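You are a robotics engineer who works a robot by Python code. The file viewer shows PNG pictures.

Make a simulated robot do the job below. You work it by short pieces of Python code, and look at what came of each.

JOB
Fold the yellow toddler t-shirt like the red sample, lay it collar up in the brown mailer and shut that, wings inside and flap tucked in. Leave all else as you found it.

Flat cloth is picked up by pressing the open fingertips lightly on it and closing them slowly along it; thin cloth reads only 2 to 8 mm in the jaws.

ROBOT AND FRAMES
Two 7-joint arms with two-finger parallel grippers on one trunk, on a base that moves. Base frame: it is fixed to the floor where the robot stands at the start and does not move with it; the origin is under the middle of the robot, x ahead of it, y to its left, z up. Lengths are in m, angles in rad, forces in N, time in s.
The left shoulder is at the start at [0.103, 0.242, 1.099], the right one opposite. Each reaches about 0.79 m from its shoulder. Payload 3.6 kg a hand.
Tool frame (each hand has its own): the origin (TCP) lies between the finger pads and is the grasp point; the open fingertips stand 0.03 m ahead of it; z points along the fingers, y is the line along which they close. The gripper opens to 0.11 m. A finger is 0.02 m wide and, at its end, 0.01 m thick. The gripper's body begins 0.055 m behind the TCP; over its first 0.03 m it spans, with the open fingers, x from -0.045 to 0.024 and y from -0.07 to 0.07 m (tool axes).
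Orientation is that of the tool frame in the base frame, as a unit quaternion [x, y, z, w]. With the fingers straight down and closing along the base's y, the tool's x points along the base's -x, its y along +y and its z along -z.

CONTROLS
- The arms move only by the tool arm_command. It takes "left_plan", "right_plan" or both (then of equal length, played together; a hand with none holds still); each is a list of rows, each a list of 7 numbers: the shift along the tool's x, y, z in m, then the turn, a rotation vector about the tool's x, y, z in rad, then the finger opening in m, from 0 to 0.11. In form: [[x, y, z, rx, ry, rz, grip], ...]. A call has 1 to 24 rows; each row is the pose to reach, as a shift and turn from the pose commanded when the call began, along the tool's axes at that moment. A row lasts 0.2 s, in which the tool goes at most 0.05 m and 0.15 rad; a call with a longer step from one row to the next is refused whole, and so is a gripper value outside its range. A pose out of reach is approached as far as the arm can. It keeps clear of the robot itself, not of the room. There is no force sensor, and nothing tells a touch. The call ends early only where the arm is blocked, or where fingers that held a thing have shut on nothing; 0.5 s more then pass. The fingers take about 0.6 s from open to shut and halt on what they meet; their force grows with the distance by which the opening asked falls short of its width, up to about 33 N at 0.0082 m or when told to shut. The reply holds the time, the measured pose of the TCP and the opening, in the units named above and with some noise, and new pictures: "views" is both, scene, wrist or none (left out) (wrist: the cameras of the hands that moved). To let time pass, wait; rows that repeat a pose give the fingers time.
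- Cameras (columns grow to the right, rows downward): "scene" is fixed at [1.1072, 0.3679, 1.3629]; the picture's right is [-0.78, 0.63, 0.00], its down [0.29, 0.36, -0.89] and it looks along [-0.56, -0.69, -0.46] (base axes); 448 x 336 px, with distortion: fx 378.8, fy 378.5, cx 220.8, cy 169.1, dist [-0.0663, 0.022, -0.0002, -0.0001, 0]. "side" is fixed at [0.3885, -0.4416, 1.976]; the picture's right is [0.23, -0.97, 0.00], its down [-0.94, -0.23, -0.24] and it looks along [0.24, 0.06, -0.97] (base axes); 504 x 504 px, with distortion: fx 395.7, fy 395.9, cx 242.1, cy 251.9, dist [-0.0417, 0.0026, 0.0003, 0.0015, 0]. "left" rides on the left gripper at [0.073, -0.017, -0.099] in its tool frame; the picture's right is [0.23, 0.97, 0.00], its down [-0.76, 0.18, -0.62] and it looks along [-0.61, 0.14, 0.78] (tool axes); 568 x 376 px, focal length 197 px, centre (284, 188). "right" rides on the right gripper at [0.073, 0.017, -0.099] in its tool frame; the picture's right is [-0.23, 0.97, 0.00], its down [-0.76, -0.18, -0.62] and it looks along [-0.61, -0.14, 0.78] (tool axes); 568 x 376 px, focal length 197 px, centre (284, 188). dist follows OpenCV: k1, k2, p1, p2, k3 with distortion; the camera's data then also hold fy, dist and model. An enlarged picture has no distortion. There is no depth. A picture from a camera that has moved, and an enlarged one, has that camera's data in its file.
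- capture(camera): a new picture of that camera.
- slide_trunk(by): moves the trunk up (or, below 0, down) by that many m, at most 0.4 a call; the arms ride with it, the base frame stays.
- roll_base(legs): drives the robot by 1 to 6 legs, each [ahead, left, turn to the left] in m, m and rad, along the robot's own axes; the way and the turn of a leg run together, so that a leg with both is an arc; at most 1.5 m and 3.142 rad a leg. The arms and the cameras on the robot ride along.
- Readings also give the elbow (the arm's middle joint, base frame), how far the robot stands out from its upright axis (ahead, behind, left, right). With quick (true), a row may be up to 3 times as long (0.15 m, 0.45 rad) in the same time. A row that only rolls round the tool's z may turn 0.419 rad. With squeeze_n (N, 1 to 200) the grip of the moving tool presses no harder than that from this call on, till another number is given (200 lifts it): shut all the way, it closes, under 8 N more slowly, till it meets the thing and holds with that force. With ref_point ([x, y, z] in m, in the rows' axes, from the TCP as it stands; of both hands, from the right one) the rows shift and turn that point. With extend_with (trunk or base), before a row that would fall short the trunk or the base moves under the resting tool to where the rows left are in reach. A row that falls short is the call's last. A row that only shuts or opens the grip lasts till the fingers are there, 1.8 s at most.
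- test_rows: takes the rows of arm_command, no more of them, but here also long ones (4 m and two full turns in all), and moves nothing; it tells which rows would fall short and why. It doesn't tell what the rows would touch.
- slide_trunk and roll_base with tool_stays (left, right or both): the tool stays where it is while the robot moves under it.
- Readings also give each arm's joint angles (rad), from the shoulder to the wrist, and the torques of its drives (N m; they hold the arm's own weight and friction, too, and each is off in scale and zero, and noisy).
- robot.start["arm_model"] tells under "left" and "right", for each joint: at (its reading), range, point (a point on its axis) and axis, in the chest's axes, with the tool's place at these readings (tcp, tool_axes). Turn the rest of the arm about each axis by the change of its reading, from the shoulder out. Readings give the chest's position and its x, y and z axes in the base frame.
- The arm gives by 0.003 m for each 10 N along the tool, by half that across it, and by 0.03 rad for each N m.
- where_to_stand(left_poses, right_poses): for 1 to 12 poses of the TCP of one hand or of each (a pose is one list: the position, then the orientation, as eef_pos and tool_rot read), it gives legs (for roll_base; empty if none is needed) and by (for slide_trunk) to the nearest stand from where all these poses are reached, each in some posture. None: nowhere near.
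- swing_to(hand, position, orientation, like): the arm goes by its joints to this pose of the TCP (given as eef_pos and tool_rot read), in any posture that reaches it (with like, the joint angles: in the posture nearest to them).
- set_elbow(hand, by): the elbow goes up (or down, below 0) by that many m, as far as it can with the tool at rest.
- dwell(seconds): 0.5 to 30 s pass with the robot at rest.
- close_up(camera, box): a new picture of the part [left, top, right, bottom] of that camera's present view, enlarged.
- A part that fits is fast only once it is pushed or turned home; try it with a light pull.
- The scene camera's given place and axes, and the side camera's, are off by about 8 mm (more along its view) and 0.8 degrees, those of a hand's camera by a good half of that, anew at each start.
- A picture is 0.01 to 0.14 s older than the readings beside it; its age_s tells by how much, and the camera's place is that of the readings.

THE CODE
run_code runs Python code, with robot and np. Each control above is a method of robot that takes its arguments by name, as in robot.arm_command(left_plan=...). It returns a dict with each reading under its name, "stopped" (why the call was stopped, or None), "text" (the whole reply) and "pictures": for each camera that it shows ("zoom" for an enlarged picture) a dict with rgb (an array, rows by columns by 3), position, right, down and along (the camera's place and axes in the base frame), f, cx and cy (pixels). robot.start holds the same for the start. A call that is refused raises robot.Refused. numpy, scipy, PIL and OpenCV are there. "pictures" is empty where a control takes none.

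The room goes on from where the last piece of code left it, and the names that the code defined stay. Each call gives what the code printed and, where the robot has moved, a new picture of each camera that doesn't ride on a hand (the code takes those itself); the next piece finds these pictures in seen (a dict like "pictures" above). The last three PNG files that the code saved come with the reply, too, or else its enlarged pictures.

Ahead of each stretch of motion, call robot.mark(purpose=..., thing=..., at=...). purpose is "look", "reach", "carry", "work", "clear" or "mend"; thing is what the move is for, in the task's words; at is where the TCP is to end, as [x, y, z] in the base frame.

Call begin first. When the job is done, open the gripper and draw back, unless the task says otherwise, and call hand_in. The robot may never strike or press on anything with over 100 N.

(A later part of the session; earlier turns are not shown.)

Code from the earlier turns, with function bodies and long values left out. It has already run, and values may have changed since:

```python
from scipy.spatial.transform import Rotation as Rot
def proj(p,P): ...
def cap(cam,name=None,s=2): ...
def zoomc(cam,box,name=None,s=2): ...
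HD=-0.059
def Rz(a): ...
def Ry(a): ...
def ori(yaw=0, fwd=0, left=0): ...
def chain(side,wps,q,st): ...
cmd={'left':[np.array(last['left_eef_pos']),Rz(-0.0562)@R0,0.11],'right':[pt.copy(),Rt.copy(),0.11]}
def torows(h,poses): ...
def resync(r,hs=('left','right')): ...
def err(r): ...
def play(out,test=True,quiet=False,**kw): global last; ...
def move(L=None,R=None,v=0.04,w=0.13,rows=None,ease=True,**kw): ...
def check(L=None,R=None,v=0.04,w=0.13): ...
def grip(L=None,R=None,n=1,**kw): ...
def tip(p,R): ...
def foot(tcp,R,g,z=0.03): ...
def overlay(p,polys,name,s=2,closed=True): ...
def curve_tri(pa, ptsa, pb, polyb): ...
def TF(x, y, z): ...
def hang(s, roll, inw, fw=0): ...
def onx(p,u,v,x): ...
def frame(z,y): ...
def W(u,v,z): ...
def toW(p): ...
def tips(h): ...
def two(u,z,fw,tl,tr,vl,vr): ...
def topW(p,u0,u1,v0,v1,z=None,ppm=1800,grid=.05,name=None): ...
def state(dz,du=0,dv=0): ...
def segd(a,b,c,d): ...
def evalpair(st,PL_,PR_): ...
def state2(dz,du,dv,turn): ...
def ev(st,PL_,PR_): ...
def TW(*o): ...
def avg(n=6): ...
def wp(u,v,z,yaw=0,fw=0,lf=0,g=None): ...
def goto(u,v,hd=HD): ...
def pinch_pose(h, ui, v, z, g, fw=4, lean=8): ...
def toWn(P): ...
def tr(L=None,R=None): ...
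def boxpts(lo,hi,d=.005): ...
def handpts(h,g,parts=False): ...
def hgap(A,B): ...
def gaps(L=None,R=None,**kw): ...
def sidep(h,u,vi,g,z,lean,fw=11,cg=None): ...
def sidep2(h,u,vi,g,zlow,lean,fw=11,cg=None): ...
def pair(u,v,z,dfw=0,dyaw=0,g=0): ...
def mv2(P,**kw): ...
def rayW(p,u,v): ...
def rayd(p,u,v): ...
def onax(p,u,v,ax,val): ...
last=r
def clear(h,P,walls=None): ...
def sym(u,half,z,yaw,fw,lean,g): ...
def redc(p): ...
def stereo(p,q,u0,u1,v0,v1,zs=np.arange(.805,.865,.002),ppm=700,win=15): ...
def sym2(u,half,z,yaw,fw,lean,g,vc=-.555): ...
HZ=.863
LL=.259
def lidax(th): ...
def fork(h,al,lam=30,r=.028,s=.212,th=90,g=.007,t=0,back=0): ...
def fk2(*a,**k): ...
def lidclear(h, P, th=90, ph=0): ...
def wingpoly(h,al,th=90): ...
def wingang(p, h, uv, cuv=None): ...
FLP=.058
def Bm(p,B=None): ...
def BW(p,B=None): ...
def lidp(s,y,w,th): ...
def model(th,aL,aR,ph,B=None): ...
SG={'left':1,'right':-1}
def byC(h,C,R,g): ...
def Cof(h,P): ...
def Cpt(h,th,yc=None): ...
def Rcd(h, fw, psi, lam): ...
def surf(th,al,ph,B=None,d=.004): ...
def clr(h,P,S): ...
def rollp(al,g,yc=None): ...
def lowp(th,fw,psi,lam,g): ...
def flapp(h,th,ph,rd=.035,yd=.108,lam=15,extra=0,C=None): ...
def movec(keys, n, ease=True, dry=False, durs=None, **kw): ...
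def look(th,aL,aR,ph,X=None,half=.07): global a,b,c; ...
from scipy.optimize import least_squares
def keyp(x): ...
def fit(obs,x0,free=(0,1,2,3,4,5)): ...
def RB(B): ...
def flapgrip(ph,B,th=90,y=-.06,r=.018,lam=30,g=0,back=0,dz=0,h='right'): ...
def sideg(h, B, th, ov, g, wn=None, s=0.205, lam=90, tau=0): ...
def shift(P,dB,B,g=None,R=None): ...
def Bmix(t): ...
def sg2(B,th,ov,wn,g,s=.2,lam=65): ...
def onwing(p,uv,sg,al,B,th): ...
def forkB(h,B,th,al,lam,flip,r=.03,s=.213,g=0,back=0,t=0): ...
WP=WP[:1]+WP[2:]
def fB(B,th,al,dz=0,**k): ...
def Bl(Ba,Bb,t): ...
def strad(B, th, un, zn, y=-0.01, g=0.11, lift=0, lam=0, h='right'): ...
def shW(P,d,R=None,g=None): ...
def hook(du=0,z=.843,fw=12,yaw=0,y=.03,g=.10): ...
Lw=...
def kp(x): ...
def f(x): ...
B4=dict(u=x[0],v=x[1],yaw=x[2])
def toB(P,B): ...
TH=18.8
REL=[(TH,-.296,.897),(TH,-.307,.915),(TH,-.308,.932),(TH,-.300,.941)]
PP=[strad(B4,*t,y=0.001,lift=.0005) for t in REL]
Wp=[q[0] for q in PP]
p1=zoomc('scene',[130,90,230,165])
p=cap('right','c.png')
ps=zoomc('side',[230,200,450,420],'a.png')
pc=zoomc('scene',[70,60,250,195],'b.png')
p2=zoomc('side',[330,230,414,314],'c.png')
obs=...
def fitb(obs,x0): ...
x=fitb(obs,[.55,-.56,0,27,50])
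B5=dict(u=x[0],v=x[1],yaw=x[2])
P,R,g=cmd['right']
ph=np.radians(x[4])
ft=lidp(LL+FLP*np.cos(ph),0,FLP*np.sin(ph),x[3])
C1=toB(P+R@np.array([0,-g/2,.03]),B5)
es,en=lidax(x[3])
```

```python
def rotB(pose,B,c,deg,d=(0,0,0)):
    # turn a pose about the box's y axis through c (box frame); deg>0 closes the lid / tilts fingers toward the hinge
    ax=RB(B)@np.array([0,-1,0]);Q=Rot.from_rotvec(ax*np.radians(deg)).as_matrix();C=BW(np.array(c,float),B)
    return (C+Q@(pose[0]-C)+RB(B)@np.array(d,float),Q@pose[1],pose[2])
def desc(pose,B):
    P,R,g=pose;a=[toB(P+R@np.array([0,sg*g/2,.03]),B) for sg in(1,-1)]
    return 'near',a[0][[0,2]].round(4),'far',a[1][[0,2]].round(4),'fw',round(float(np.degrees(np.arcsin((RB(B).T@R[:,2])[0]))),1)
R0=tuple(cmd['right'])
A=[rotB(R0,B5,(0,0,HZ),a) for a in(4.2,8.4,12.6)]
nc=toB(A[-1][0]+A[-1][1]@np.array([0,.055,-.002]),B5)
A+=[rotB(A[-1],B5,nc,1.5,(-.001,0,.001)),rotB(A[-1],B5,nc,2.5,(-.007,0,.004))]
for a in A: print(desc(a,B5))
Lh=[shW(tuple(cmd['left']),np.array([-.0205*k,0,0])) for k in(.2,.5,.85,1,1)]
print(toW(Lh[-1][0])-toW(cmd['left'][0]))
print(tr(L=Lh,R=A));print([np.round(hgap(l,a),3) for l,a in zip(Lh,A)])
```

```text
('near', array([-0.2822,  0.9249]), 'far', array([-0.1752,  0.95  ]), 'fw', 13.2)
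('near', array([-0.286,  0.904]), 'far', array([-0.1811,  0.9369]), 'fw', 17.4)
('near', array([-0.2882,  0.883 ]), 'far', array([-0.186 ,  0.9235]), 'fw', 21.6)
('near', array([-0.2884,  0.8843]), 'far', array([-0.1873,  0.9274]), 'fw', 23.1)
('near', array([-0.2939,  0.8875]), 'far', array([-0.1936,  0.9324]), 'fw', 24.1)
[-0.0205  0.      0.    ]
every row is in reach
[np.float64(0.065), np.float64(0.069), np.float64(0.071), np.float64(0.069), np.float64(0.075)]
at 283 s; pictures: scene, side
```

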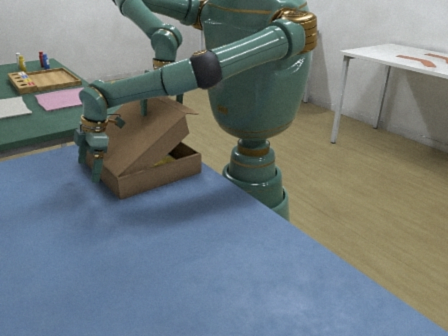

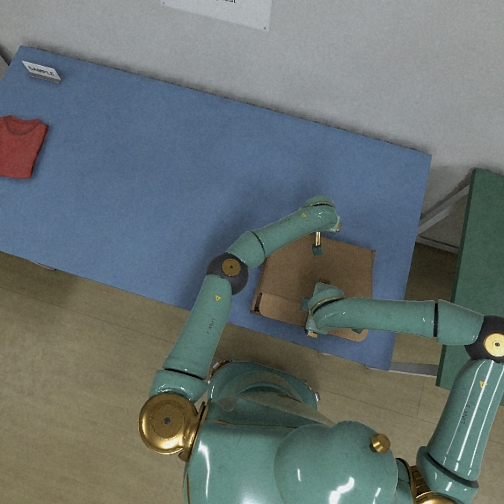

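```python
robot.mark(purpose='mend',thing='lid of the brown mailer (lower it again about its hinge, ease off the flap)',at=[float(x) for x in A[-1][0]])
r=move(L=Lh,R=A,v=[.012,.012,.012,.004,.005],w=.05)
if r is None: resync(last)
ps=zoomc('side',[230,200,450,420]);overlay(ps,model(17.8,90,90,38,B5),'a.png')
pc=zoomc('scene',[70,60,250,195]);overlay(pc,model(17.8,90,90,38,B5),'b.png')
p=cap('right','c.png')
```

```text
t 285.1 rows 7
left at [ 0.7729 -0.5793  0.8727] d(mm) [ 0.7 -0.3  0.6] dR [-0.     0.     0.002] open 0.1012 q [ 1.51  0.13 -1.76  0.96  1.75 -1.27  1.28] tau [17.03, -1.35, 5.96, -0.5]
right at [ 0.5017 -0.6008  0.9384] d(mm) [-3.  -1.6  1. ] dR [ 0.002  0.051 -0.005] open 0.11 q [ 1.99  0.01 -2.1   2.14  1.56 -1.38  1.02] tau [12.11, 1.42, 5.26, -0.33]
at 285 s; pictures: scene, side, a.png, b.png, c.png
```

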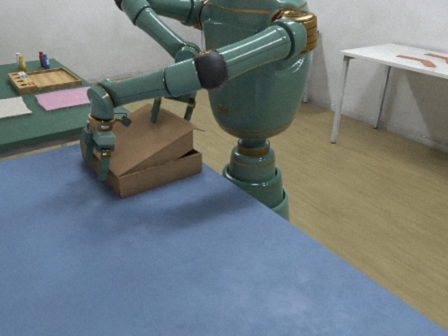

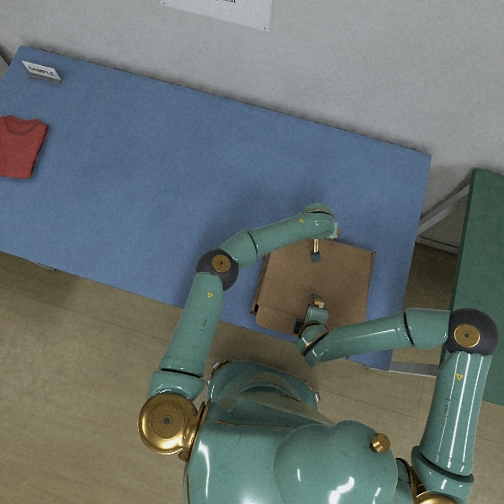

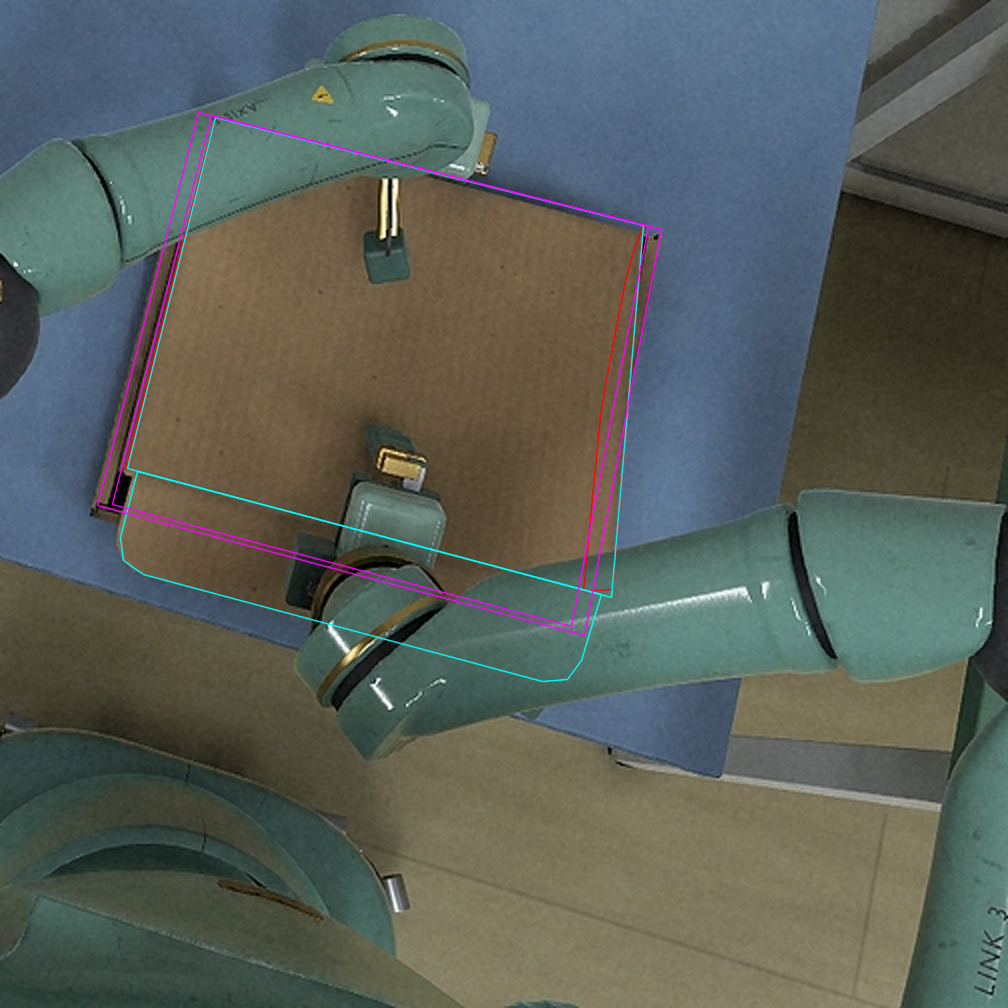

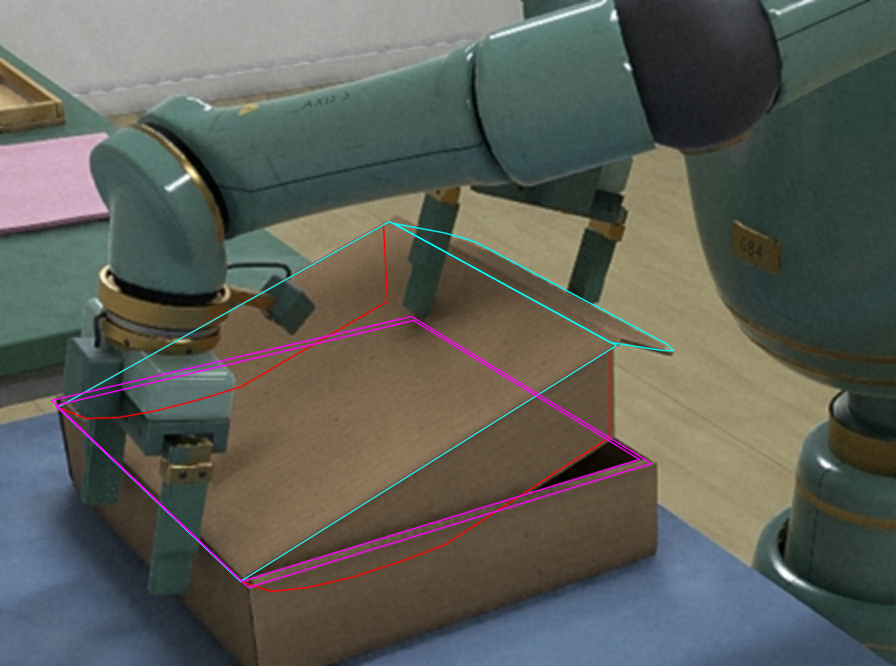

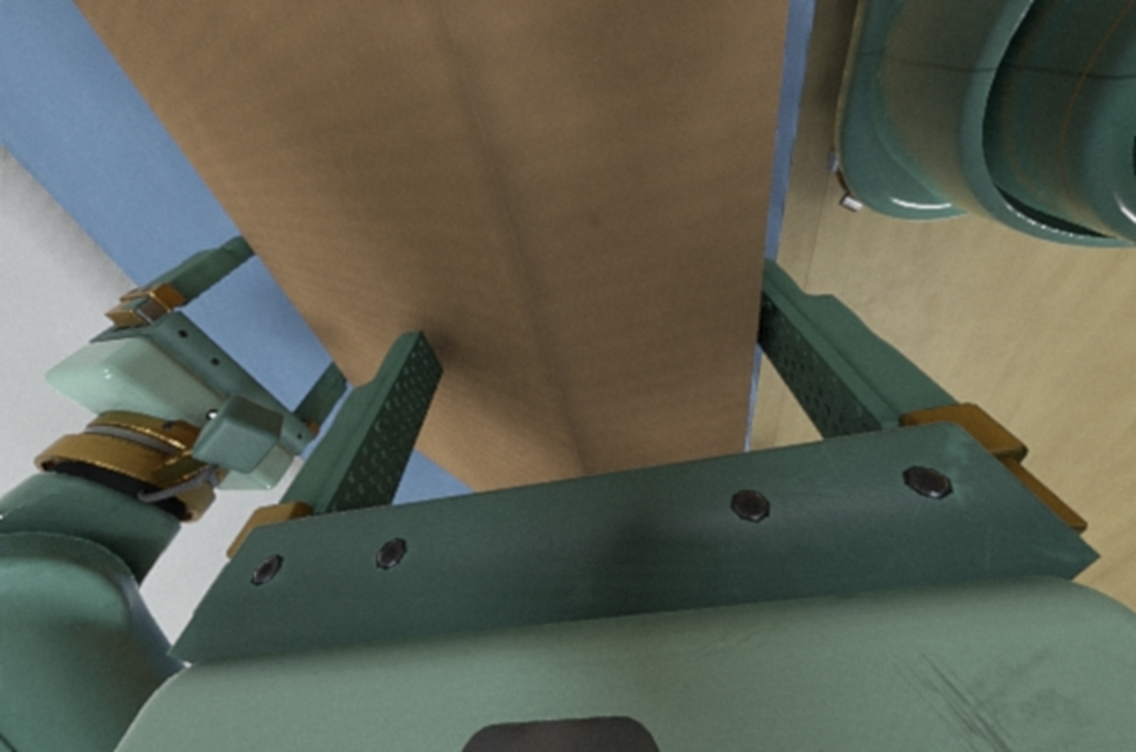

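```python
resync(last,('right',))
print(last['text'][:520])
ps=zoomc('side',[230,200,450,420],'a.png'); pc=zoomc('scene',[135,100,235,175],'b.png'); p2=zoomc('right',[150,90,450,290],'c.png')
print(desc(cmd['right'],B5))
```

```text
t: 285.1
left_eef_pos: [0.7729, -0.5793, 0.8727]
left_tool_rot: [0.026, 0.992, -0.047, 0.113]
left_opening: 0.1012
left_joint angles: [1.508, 0.131, -1.756, 0.962, 1.749, -1.269, 1.276]
left_joint torques: [17.03, -1.35, 5.96, -0.5, 0.02, 0.17, 0.09]
left_elbow: [0.541, -0.3571, 1.138]
right_eef_pos: [0.5017, -0.6008, 0.9384]
right_tool_rot: [-0.686, 0.704, -0.13, 0.13]
right_opening: 0.11
right_joint angles: [1.988, 0.007, -2.103, 2.145, 1.562, -1.375, 1.018]
right_joint torques: [12.11, 1.42, 5.26, -0.33, -0.28, 
('near', array([-0.2994,  0.8906]), 'far', array([-0.1968,  0.9303]), 'fw', 21.2)
at 285 s; pictures: a.png, b.png, c.png
```

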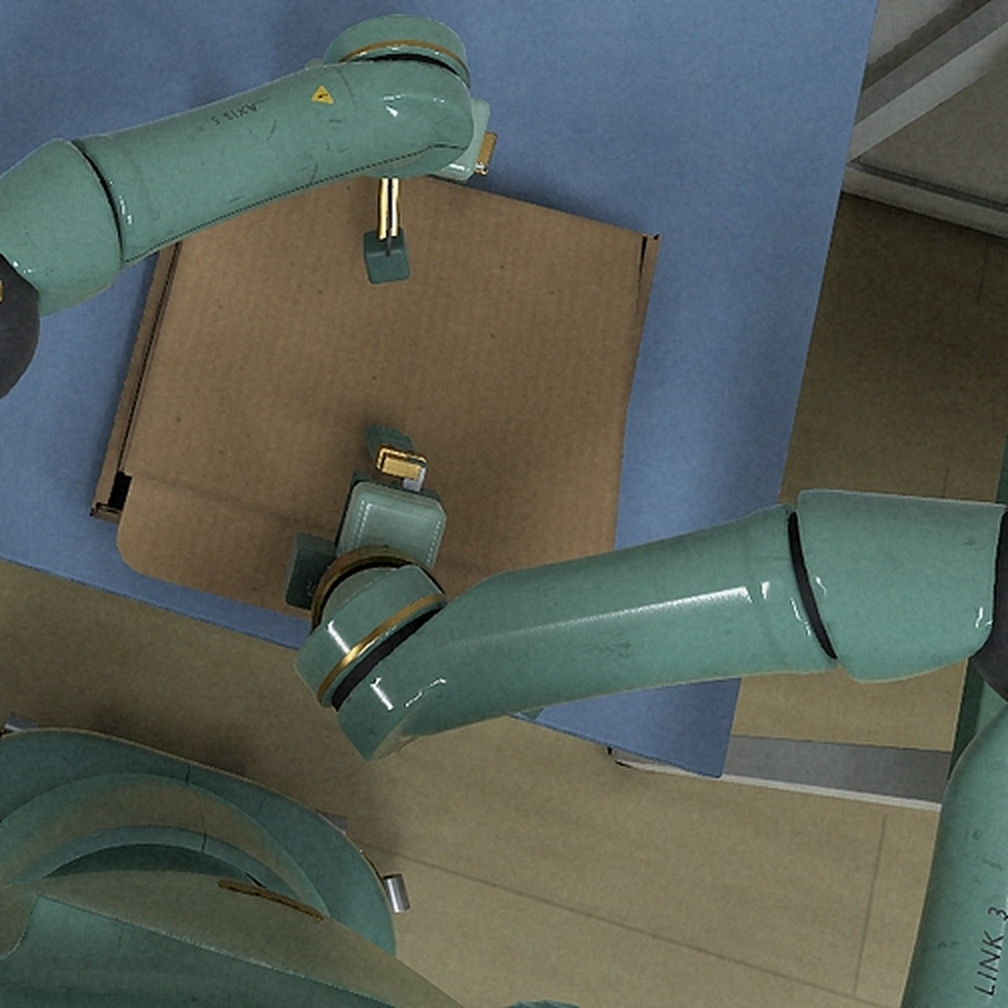

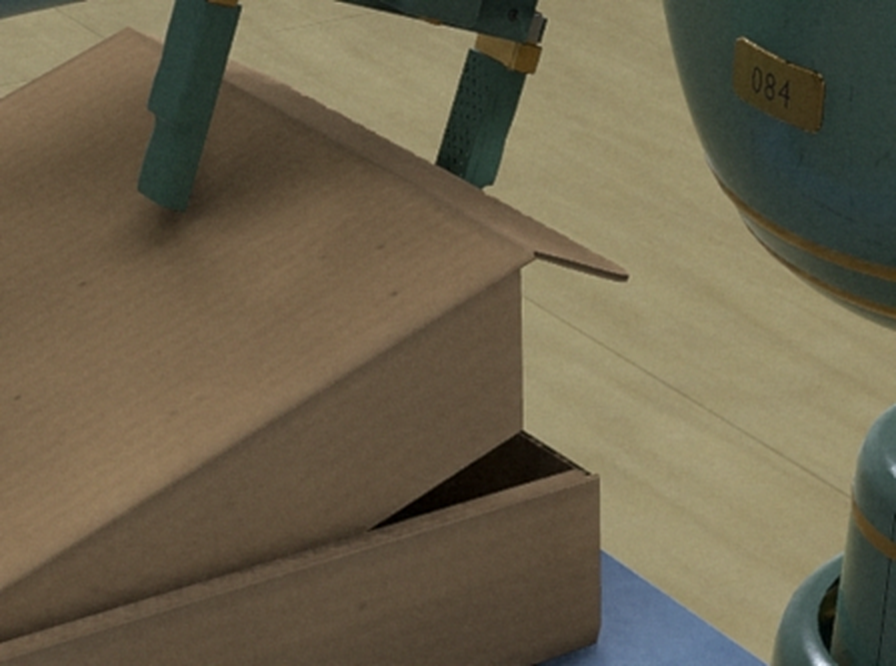

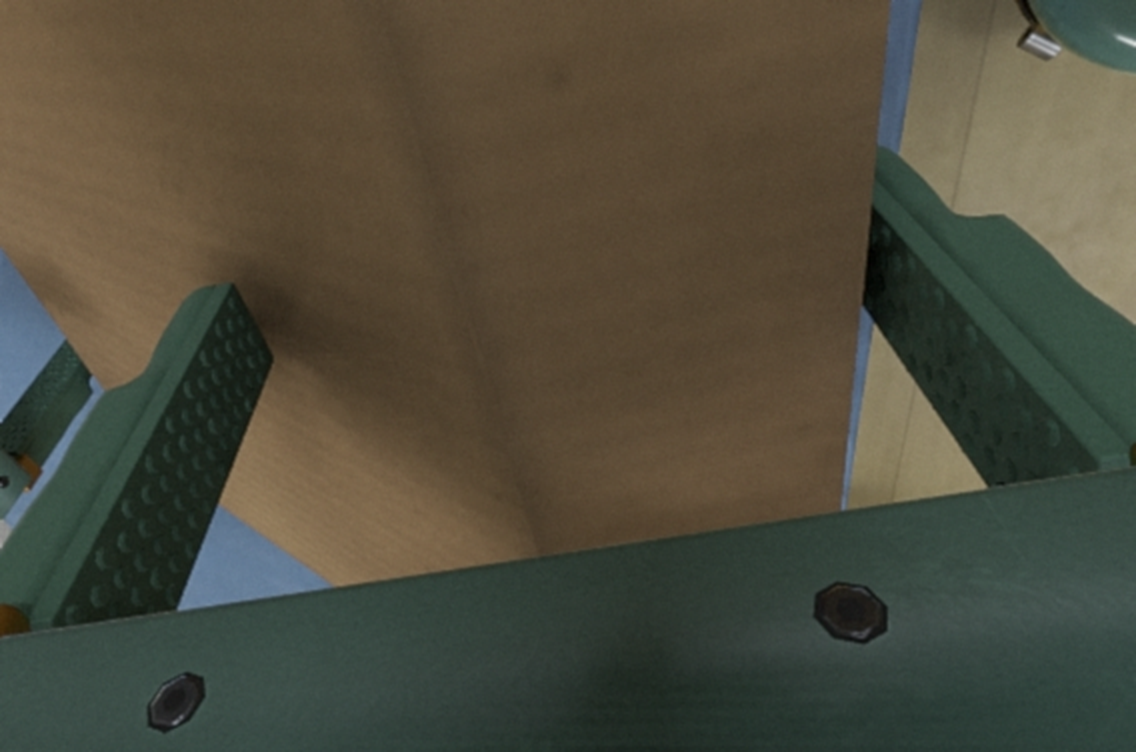

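```python
obs=[(ps,'br',(660,234)),(ps,'fl',(89,516)),(ps,'ll',(124,473)),(ps,'ft',(146,578)),
     (pc,'fl',(599,475)),(pc,'ll',(532,260)),(pc,'ft',(627,277)),(pc,'lr',(129,29))]
x=fitb(obs,[.55,-.556,1.5,18,40]);B6=dict(u=x[0],v=x[1],yaw=x[2])
P,R,g=cmd['right'];print(desc(cmd['right'],B6))
ph=np.radians(x[4]);ft=lidp(LL+FLP*np.cos(ph),0,FLP*np.sin(ph),x[3]);print('flap tip',ft,'in tool',R.T@(BW(ft,B6)-P), 'crease',lidp(LL,0,0,x[3]))
C1=toB(P+R@np.array([0,-g/2,.03]),B6);es,en=lidax(x[3]);print('far s,w',(C1-[0,0,HZ])@es,(C1-[0,0,HZ])@en)
overlay(p2,model(x[3],90,90,x[4],B6)[2:4],'c.png')
overlay(pc,model(x[3],90,90,x[4],B6),'b.png')
p=cap('left','a.png')
P,R,g=cmd['left']
for sg in(1,-1): print(toB(P+R@np.array([0,sg*g/2,.03]),B6))
```

```text
[ 0.5485 -0.5559  1.5301 17.9059 43.6845] [ 0.5  1.2  3.2  0.2  1.   0.4 -4.9 -1.7  2.5 -1.2  0.3 -0.2 -0.8 -0.7 -2.3  1.8]
('near', array([-0.2954,  0.8906]), 'far', array([-0.1929,  0.9303]), 'fw', 21.2)
flap tip [-0.29868263  0.          0.917407  ] in tool [0.00175439 0.04828065 0.00379276] crease [-0.24645471  0.          0.94263088]
far s,w 0.2042388565582409 -0.004735066502972205
[0.0229445  0.07954883 0.8386    ]
[ 0.01978516 -0.0200023   0.8474    ]
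at 285 s; pictures: c.png, b.png, a.png
```

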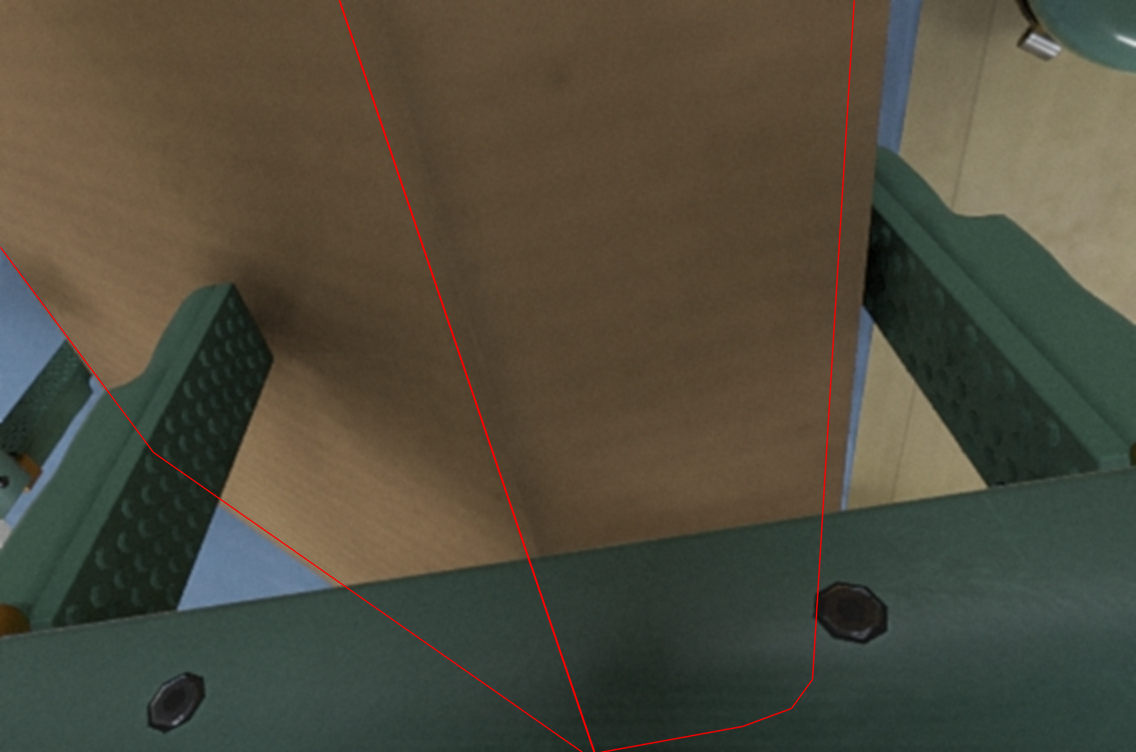

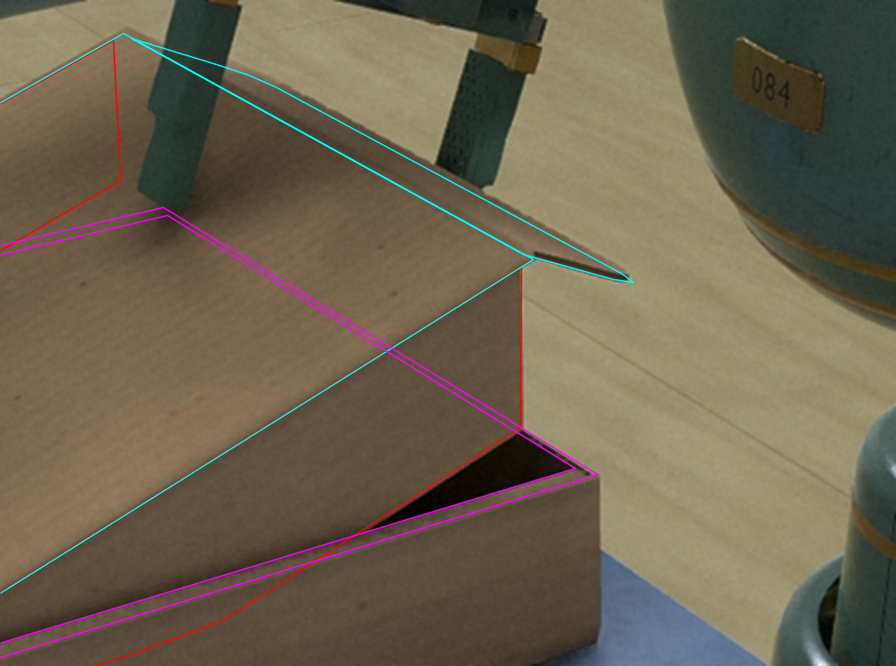

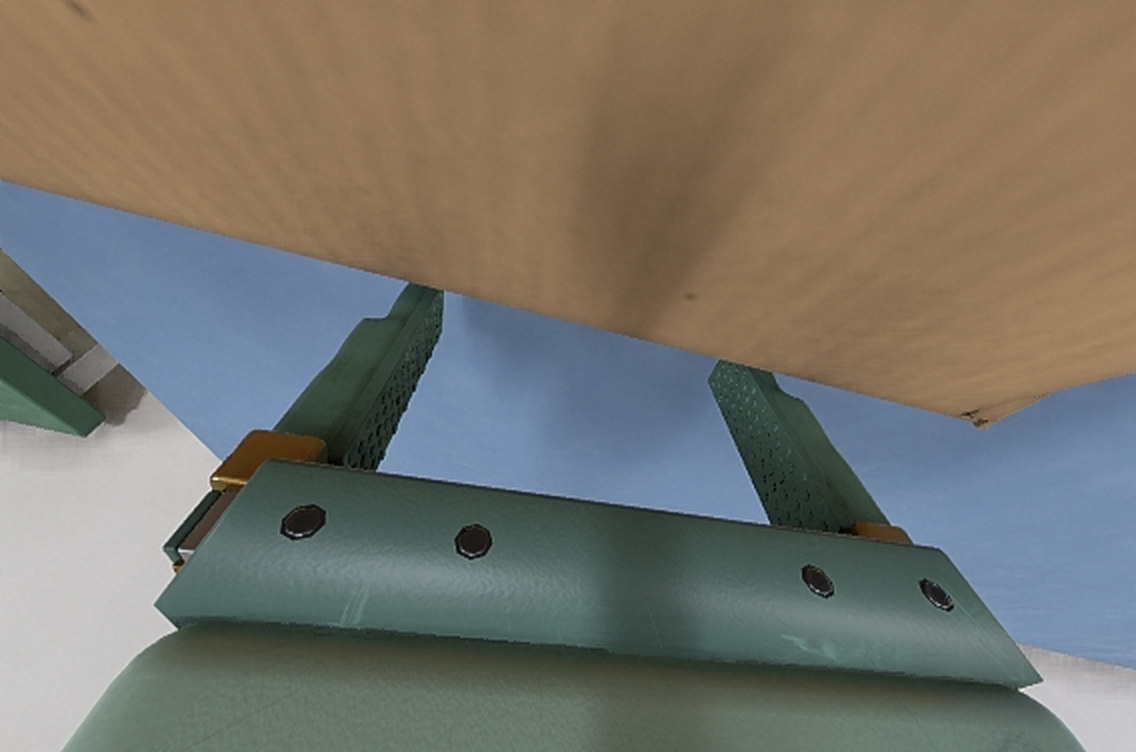

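```python
def npose(B,un,zn,fw,y=.001,g=.11):
    R=RB(B)@Rz(-HD)@ori(-90*SG['right'],fw,0);return (BW([un,y,zn],B)+R@np.array([0,SG['right']*g/2,-.03]),R,g)
def facep(th,be,r=.037,off=.0015,du=-.0015):
    c=lidp(LL,0,0,th);b=np.radians(be)
    return c[0]+du-r*np.cos(b)-off*np.sin(b),c[2]-r*np.sin(b)+off*np.cos(b)
OUT=[(-.304,.905,18),(-.309,.923,14),(-.301,.936,11),(-.285,.938,8)]
ARC=[facep(18,b)+(8,) for b in(24,32,41,50)]
Wp=[npose(B6,*t) for t in OUT+ARC]
for w in Wp: print(desc(w,B6))
Lh=[shW(tuple(cmd['left']),np.array([-.0052*k,0,0])) for k in(.4,.8,1,1,1,1,1,1)]
print(tr(L=Lh,R=Wp));print([np.round(hgap(l,a),3) for l,a in zip(Lh,Wp)])
print([np.round(hgap(Lh[-1],npose(B6,*facep(18,b),8)),3) for b in(60,75,85)])
```

```text
Traceback (most recent call last):
  File "code156", line 8, in <module>
    Wp=[npose(B6,*t) for t in OUT+ARC]
        ~~~~~^^^^^^^
  File "code156", line 2, in npose
    R=RB(B)@Rz(-HD)@ori(-90*SG['right'],fw,0);return (BW([un,y,zn],B)+R@np.array([0,SG['right']*g/2,-.03]),R,g)
                    ~~~^^^^^^^^^^^^^^^^^^^^^^
  File "code14", line 9, in ori
    v=np.radians([left,-fwd,0.]); return Rz(HD)@Rot.from_rotvec(v).as_matrix()@Rz(np.radians(yaw))@R0
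                                         ~~~~~~~~~~~~~~~~~~~~~~~~~~~~~~~~~~~~~~~~~~~~~~~~~~~~~~~~~^~~
ValueError: setting an array element with a sequence. The requested array has an inhomogeneous shape after 1 dimensions. The detected shape was (3,) + inhomogeneous part.
at 285 s; pictures: none, as the robot has not moved
```

```python
R0=np.diag([-1.,1,-1])
print(np.abs(strad(B4,TH,-.300,.941,y=.001,lift=.0005)[0][1]-PP[-1][0][1]).max(), np.abs(hook()[1]-Lw[-1][1]).max())
import types
def gl(fn,seen_=None):
    out=set()
    def walk(c):
        out.update(c.co_names)
        for k in c.co_consts:
            if isinstance(k,types.CodeType): walk(k)
    walk(fn.__code__);return {n for n in out if n in globals() and not isinstance(globals()[n],(types.ModuleType,type))}
todo=['move','hgap','tr','err','shW','zoomc','cap','overlay','model','toW','strad','hook','grip','clr','surf','wp'];done=set()
while todo:
    n=todo.pop()
    if n in done: continue
    done.add(n)
    if isinstance(globals()[n],types.FunctionType) and globals()[n].__globals__ is globals(): todo+=list(gl(globals()[n]))
print([n for n in done if not isinstance(globals()[n],types.FunctionType)])
Wp=[npose(B6,*t) for t in OUT+ARC]
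for w in Wp: print(desc(w,B6))
Lh=[shW(tuple(cmd['left']),np.array([-.0052*k,0,0])) for k in(.4,.8,1,1,1,1,1,1)]
print(tr(L=Lh,R=Wp));print([np.round(hgap(l,a),3) for l,a in zip(Lh,Wp)])
print([np.round(hgap(Lh[-1],npose(B6,*facep(18,b),8)),3) for b in(60,75,85)])
```

```text
0.0 0.0
['HD', 'LL', 'O', 'BX', 'CAM', 'B3', 'HB', 'SG', 'HZ', 'T', 'cmd', 'last', 'robot', 'FLP', 'DEP', 'WP', 'R0', 'HWL']
('near', array([-0.304,  0.905]), 'far', array([-0.1994,  0.939 ]), 'fw', 18.0)
('near', array([-0.309,  0.923]), 'far', array([-0.2022,  0.9496]), 'fw', 14.0)
('near', array([-0.301,  0.936]), 'far', array([-0.193,  0.957]), 'fw', 11.0)
('near', array([-0.285,  0.938]), 'far', array([-0.176 ,  0.9533]), 'fw', 8.0)
('near', array([-0.2823,  0.9294]), 'far', array([-0.1733,  0.9447]), 'fw', 8.0)
('near', array([-0.28  ,  0.9247]), 'far', array([-0.171,  0.94 ]), 'fw', 8.0)
('near', array([-0.2768,  0.9199]), 'far', array([-0.1678,  0.9352]), 'fw', 8.0)
('near', array([-0.2728,  0.9157]), 'far', array([-0.1638,  0.931 ]), 'fw', 8.0)
every row is in reach
[np.float64(0.078), np.float64(0.076), np.float64(0.065), np.float64(0.046), np.float64(0.044), np.float64(0.043), np.float64(0.04), np.float64(0.037)]
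[np.float64(0.032), np.float64(0.024), np.float64(0.018)]
at 285 s; pictures: scene, side
```

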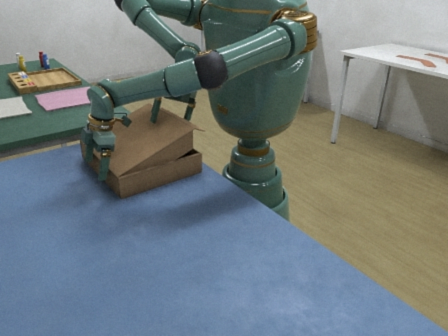

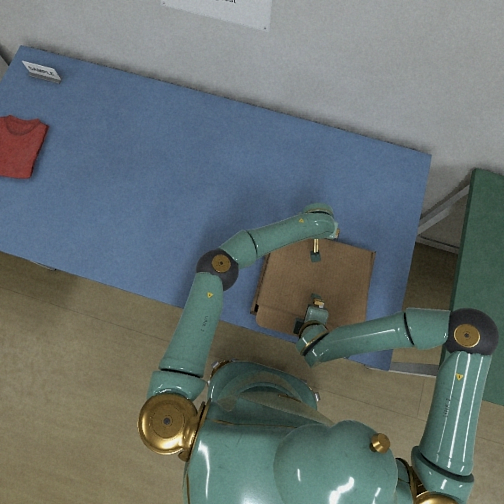

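```python
robot.mark(purpose='work',thing='flap of the brown mailer (bend it in with the fingertip on its face)',at=[float(x) for x in Wp[-1][0]])
r=move(L=Lh,R=Wp,v=[.01,.012,.012,.01,.006,.004,.004,.004],w=.06)
if r is None: resync(last)
ps=zoomc('side',[230,200,450,420]);overlay(ps,model(18,90,90,68,B6),'a.png')
pc=zoomc('scene',[135,100,235,175]);overlay(pc,model(18,90,90,68,B6),'b.png')
p2=zoomc('right',[150,90,450,290],'c.png')
```

```text
t 287.9 rows 12
left at [ 0.7672 -0.5785  0.8723] d(mm) [0.2 0.2 0.2] dR [ 0.    -0.    -0.002] open 0.1012 q [ 1.51  0.15 -1.76  1.    1.74 -1.27  1.3 ] tau [16.76, -1.62, 5.99, 0.15]
right at [ 0.5331 -0.602   0.9533] d(mm) [-1.1  0.8  0.3] dR [0.002 0.004 0.005] open 0.11 q [ 1.95  0.12 -2.01  1.94  1.89 -1.33  0.57] tau [13.46, 1.67, 5.88, -2.31]
at 288 s; pictures: scene, side, a.png, b.png, c.png
```

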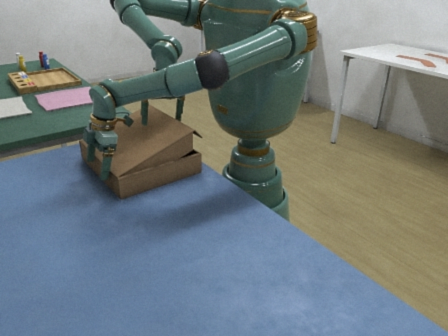

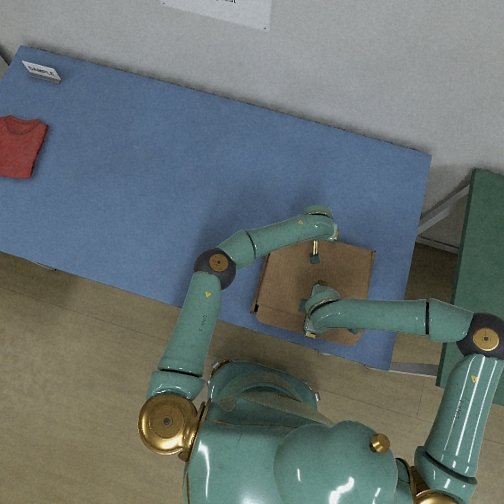

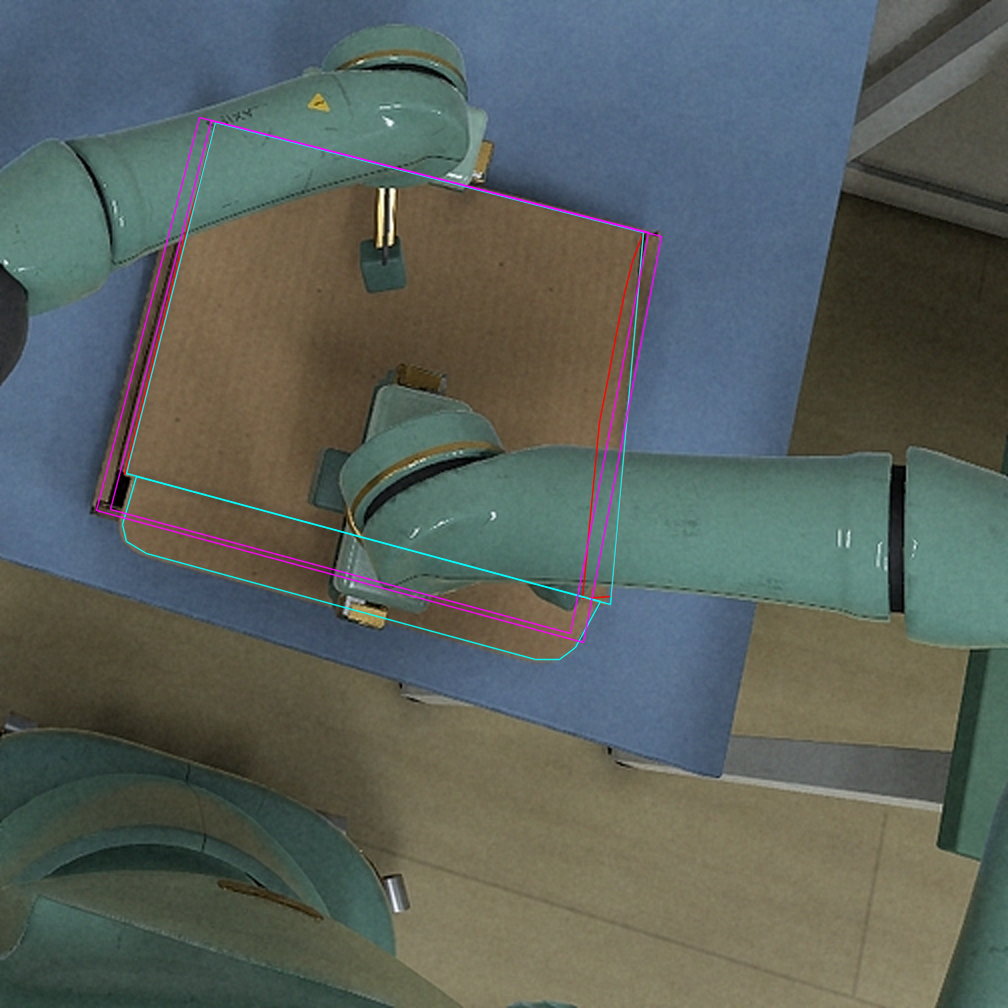

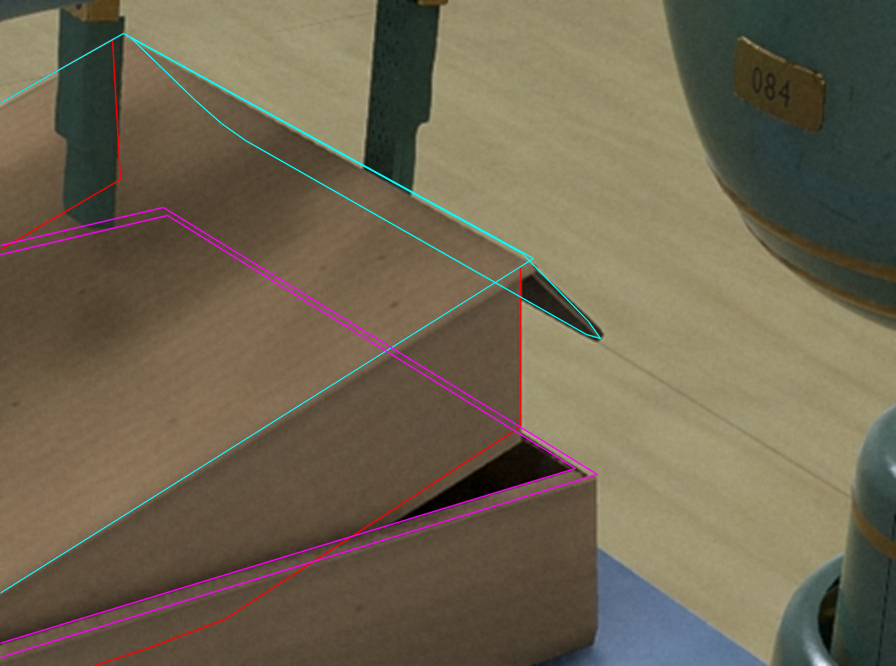

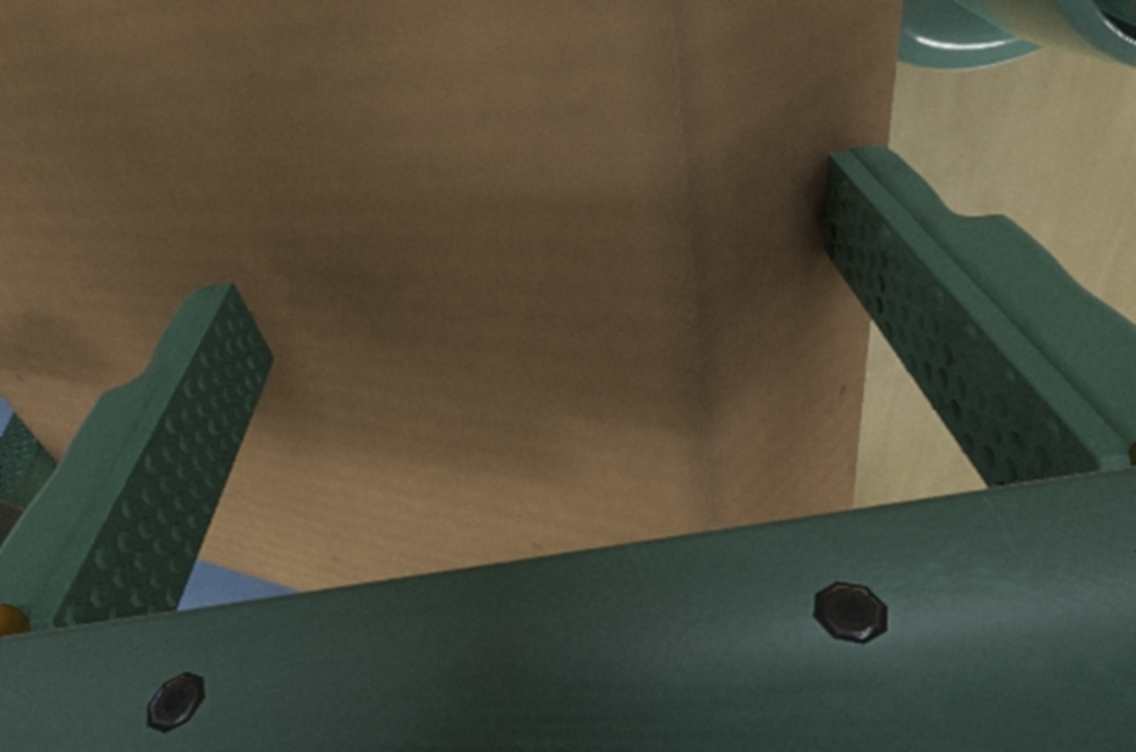

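```python
B7=dict(B6);B7['u']+=.0012
ARC2=[facep(17.5,b)+(8,) for b in(60,70,80,88)]
Wp=[npose(B7,*t) for t in ARC2]
for w in Wp: print(desc(w,B7))
robot.mark(purpose='work',thing='flap of the brown mailer (bend it down over the opening)',at=[float(x) for x in Wp[-1][0]])
r=move(R=Wp,v=.004,w=.06)
if r is None: resync(last)
ps=zoomc('side',[230,200,450,420]);overlay(ps,model(17.5,90,90,105,B7),'a.png')
pc=zoomc('scene',[135,100,235,175]);overlay(pc,model(17.5,90,90,105,B7),'b.png')
p2=zoomc('side',[235,270,319,354],'c.png')
```

```text
('near', array([-0.2684,  0.9096]), 'far', array([-0.1594,  0.9249]), 'fw', 8.0)
('near', array([-0.2626,  0.9066]), 'far', array([-0.1536,  0.9219]), 'fw', 8.0)
('near', array([-0.2565,  0.9047]), 'far', array([-0.1475,  0.92  ]), 'fw', 8.0)
('near', array([-0.2513,  0.904 ]), 'far', array([-0.1424,  0.9193]), 'fw', 8.0)
t 289.8 rows 7
left at [ 0.7687 -0.5784  0.8728] d(mm) [1.7 0.3 0.7] dR [ 0.001 -0.004  0.006] open 0.1012 q [ 1.51  0.15 -1.76  1.    1.74 -1.27  1.31] tau [15.1, -2.3, 5.46, 1.56]
right at [ 0.5543 -0.6031  0.9414] d(mm) [-2.6  0.5  0.1] dR [0.001 0.008 0.005] open 0.11 q [ 1.91  0.12 -2.02  1.86  1.89 -1.32  0.49] tau [14.84, 2.89, 5.78, -3.92]
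at 290 s; pictures: scene, side, a.png, b.png, c.png
```

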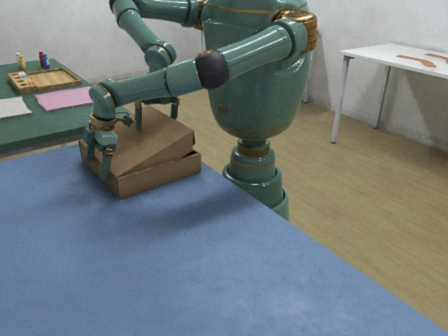

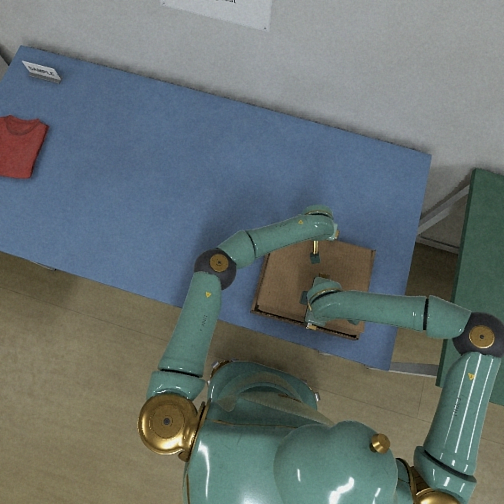

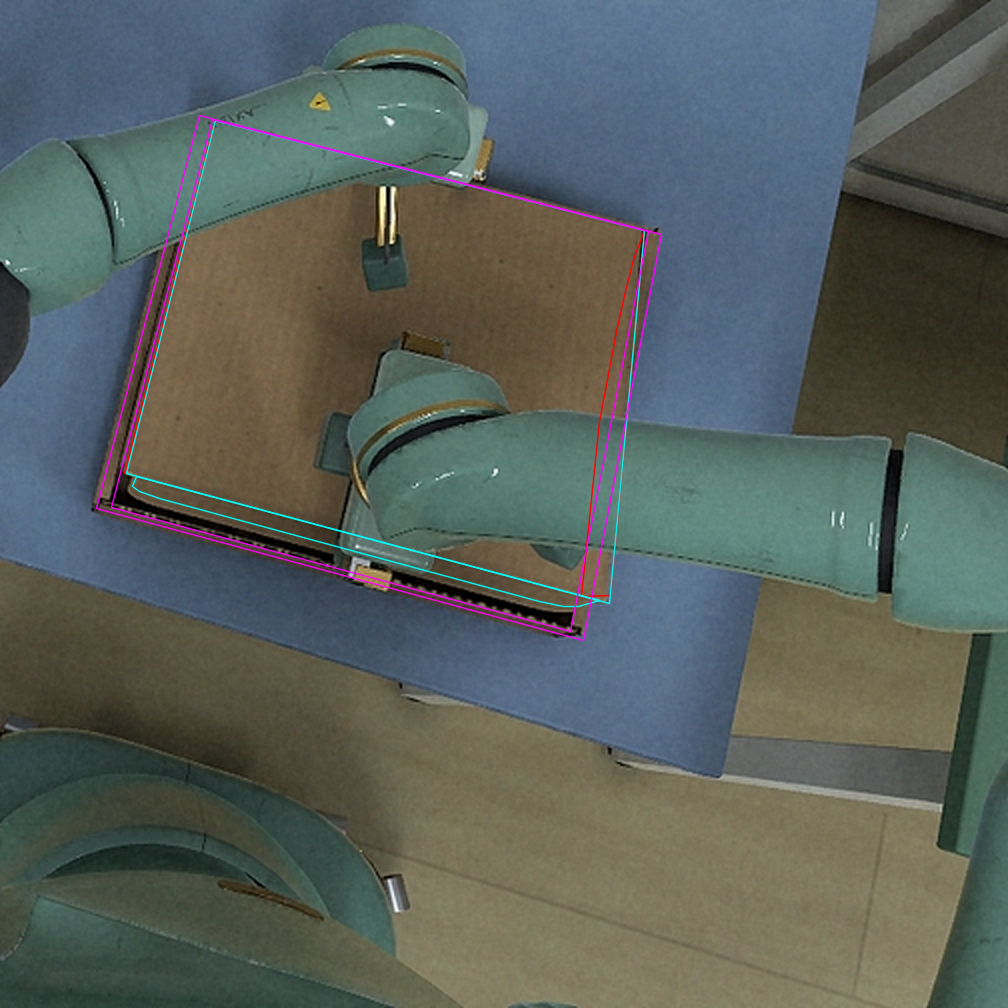

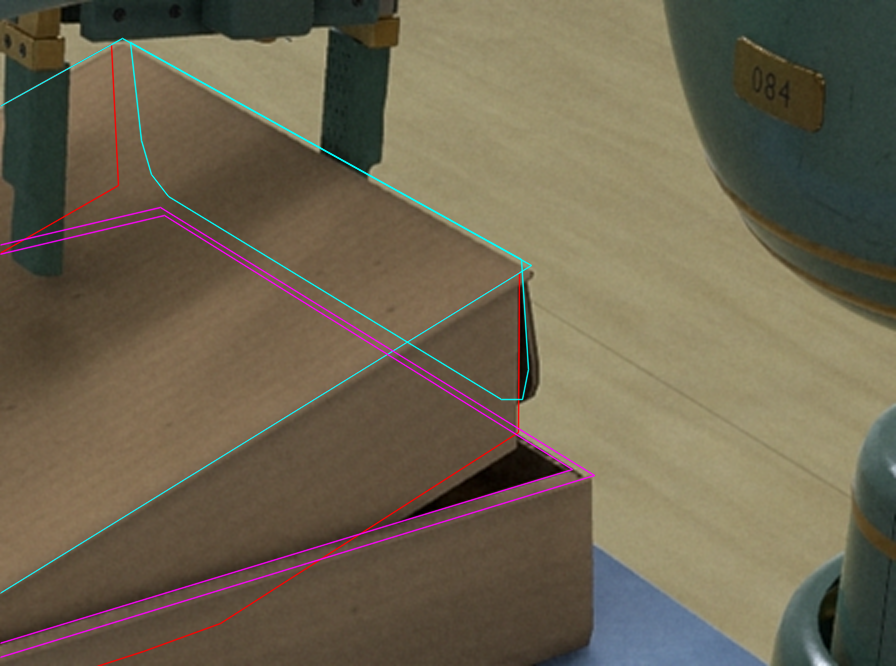

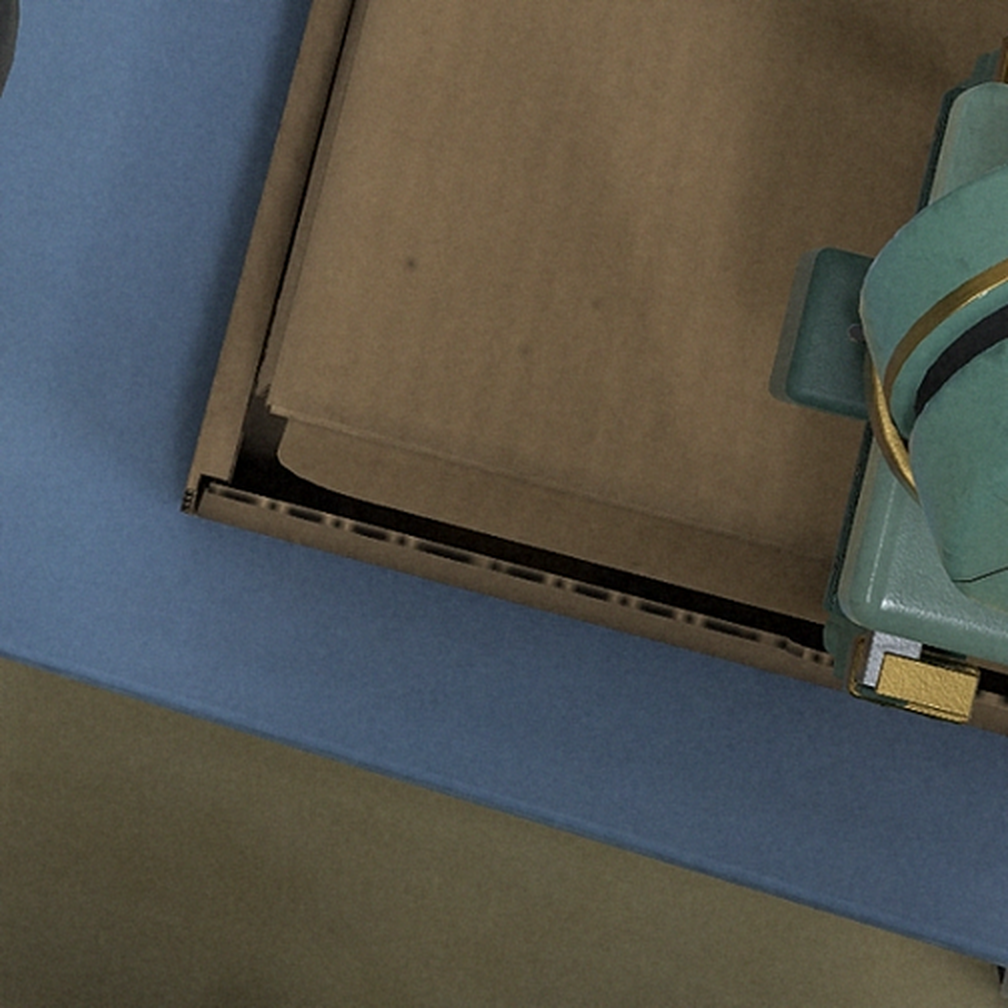

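```python
DN=[(-.2511,.895,8),(-.2514,.885,8),(-.2526,.877,8.3),(-.254,.871,9.5)]
Wp=[npose(B7,*t) for t in DN]
print([np.round(hgap(tuple(cmd['left']),a),3) for a in Wp])
robot.mark(purpose='work',thing='flap of the brown mailer (tuck it in behind the front wall)',at=[float(x) for x in Wp[-1][0]])
r=move(R=Wp,v=.004,w=.06)
if r is None: resync(last)
B8=dict(B7);B8['u']+=.0015
ps=zoomc('side',[230,200,450,420]);overlay(ps,model(9,90,90,100,B8),'a.png')
pc=zoomc('scene',[135,100,235,175]);overlay(pc,model(9,90,90,100,B8),'b.png')
p2=zoomc('side',[235,270,319,354],'c.png')
```

```text
[np.float64(0.017), np.float64(0.019), np.float64(0.022), np.float64(0.026)]
t 291.9 rows 9
left at [ 0.7688 -0.5784  0.8728] d(mm) [1.8 0.3 0.7] dR [ 0.001 -0.004  0.006] open 0.101 q [ 1.51  0.14 -1.76  1.    1.74 -1.27  1.31] tau [14.9, -2.49, 5.82, 1.26]
right at [ 0.5518 -0.6027  0.9111] d(mm) [-1.4  0.8  1.4] dR [0.001 0.    0.005] open 0.11 q [ 1.85  0.1  -2.06  1.86  1.76 -1.29  0.55] tau [13.68, 1.49, 4.94, -2.58]
at 292 s; pictures: scene, side, a.png, b.png, c.png
```

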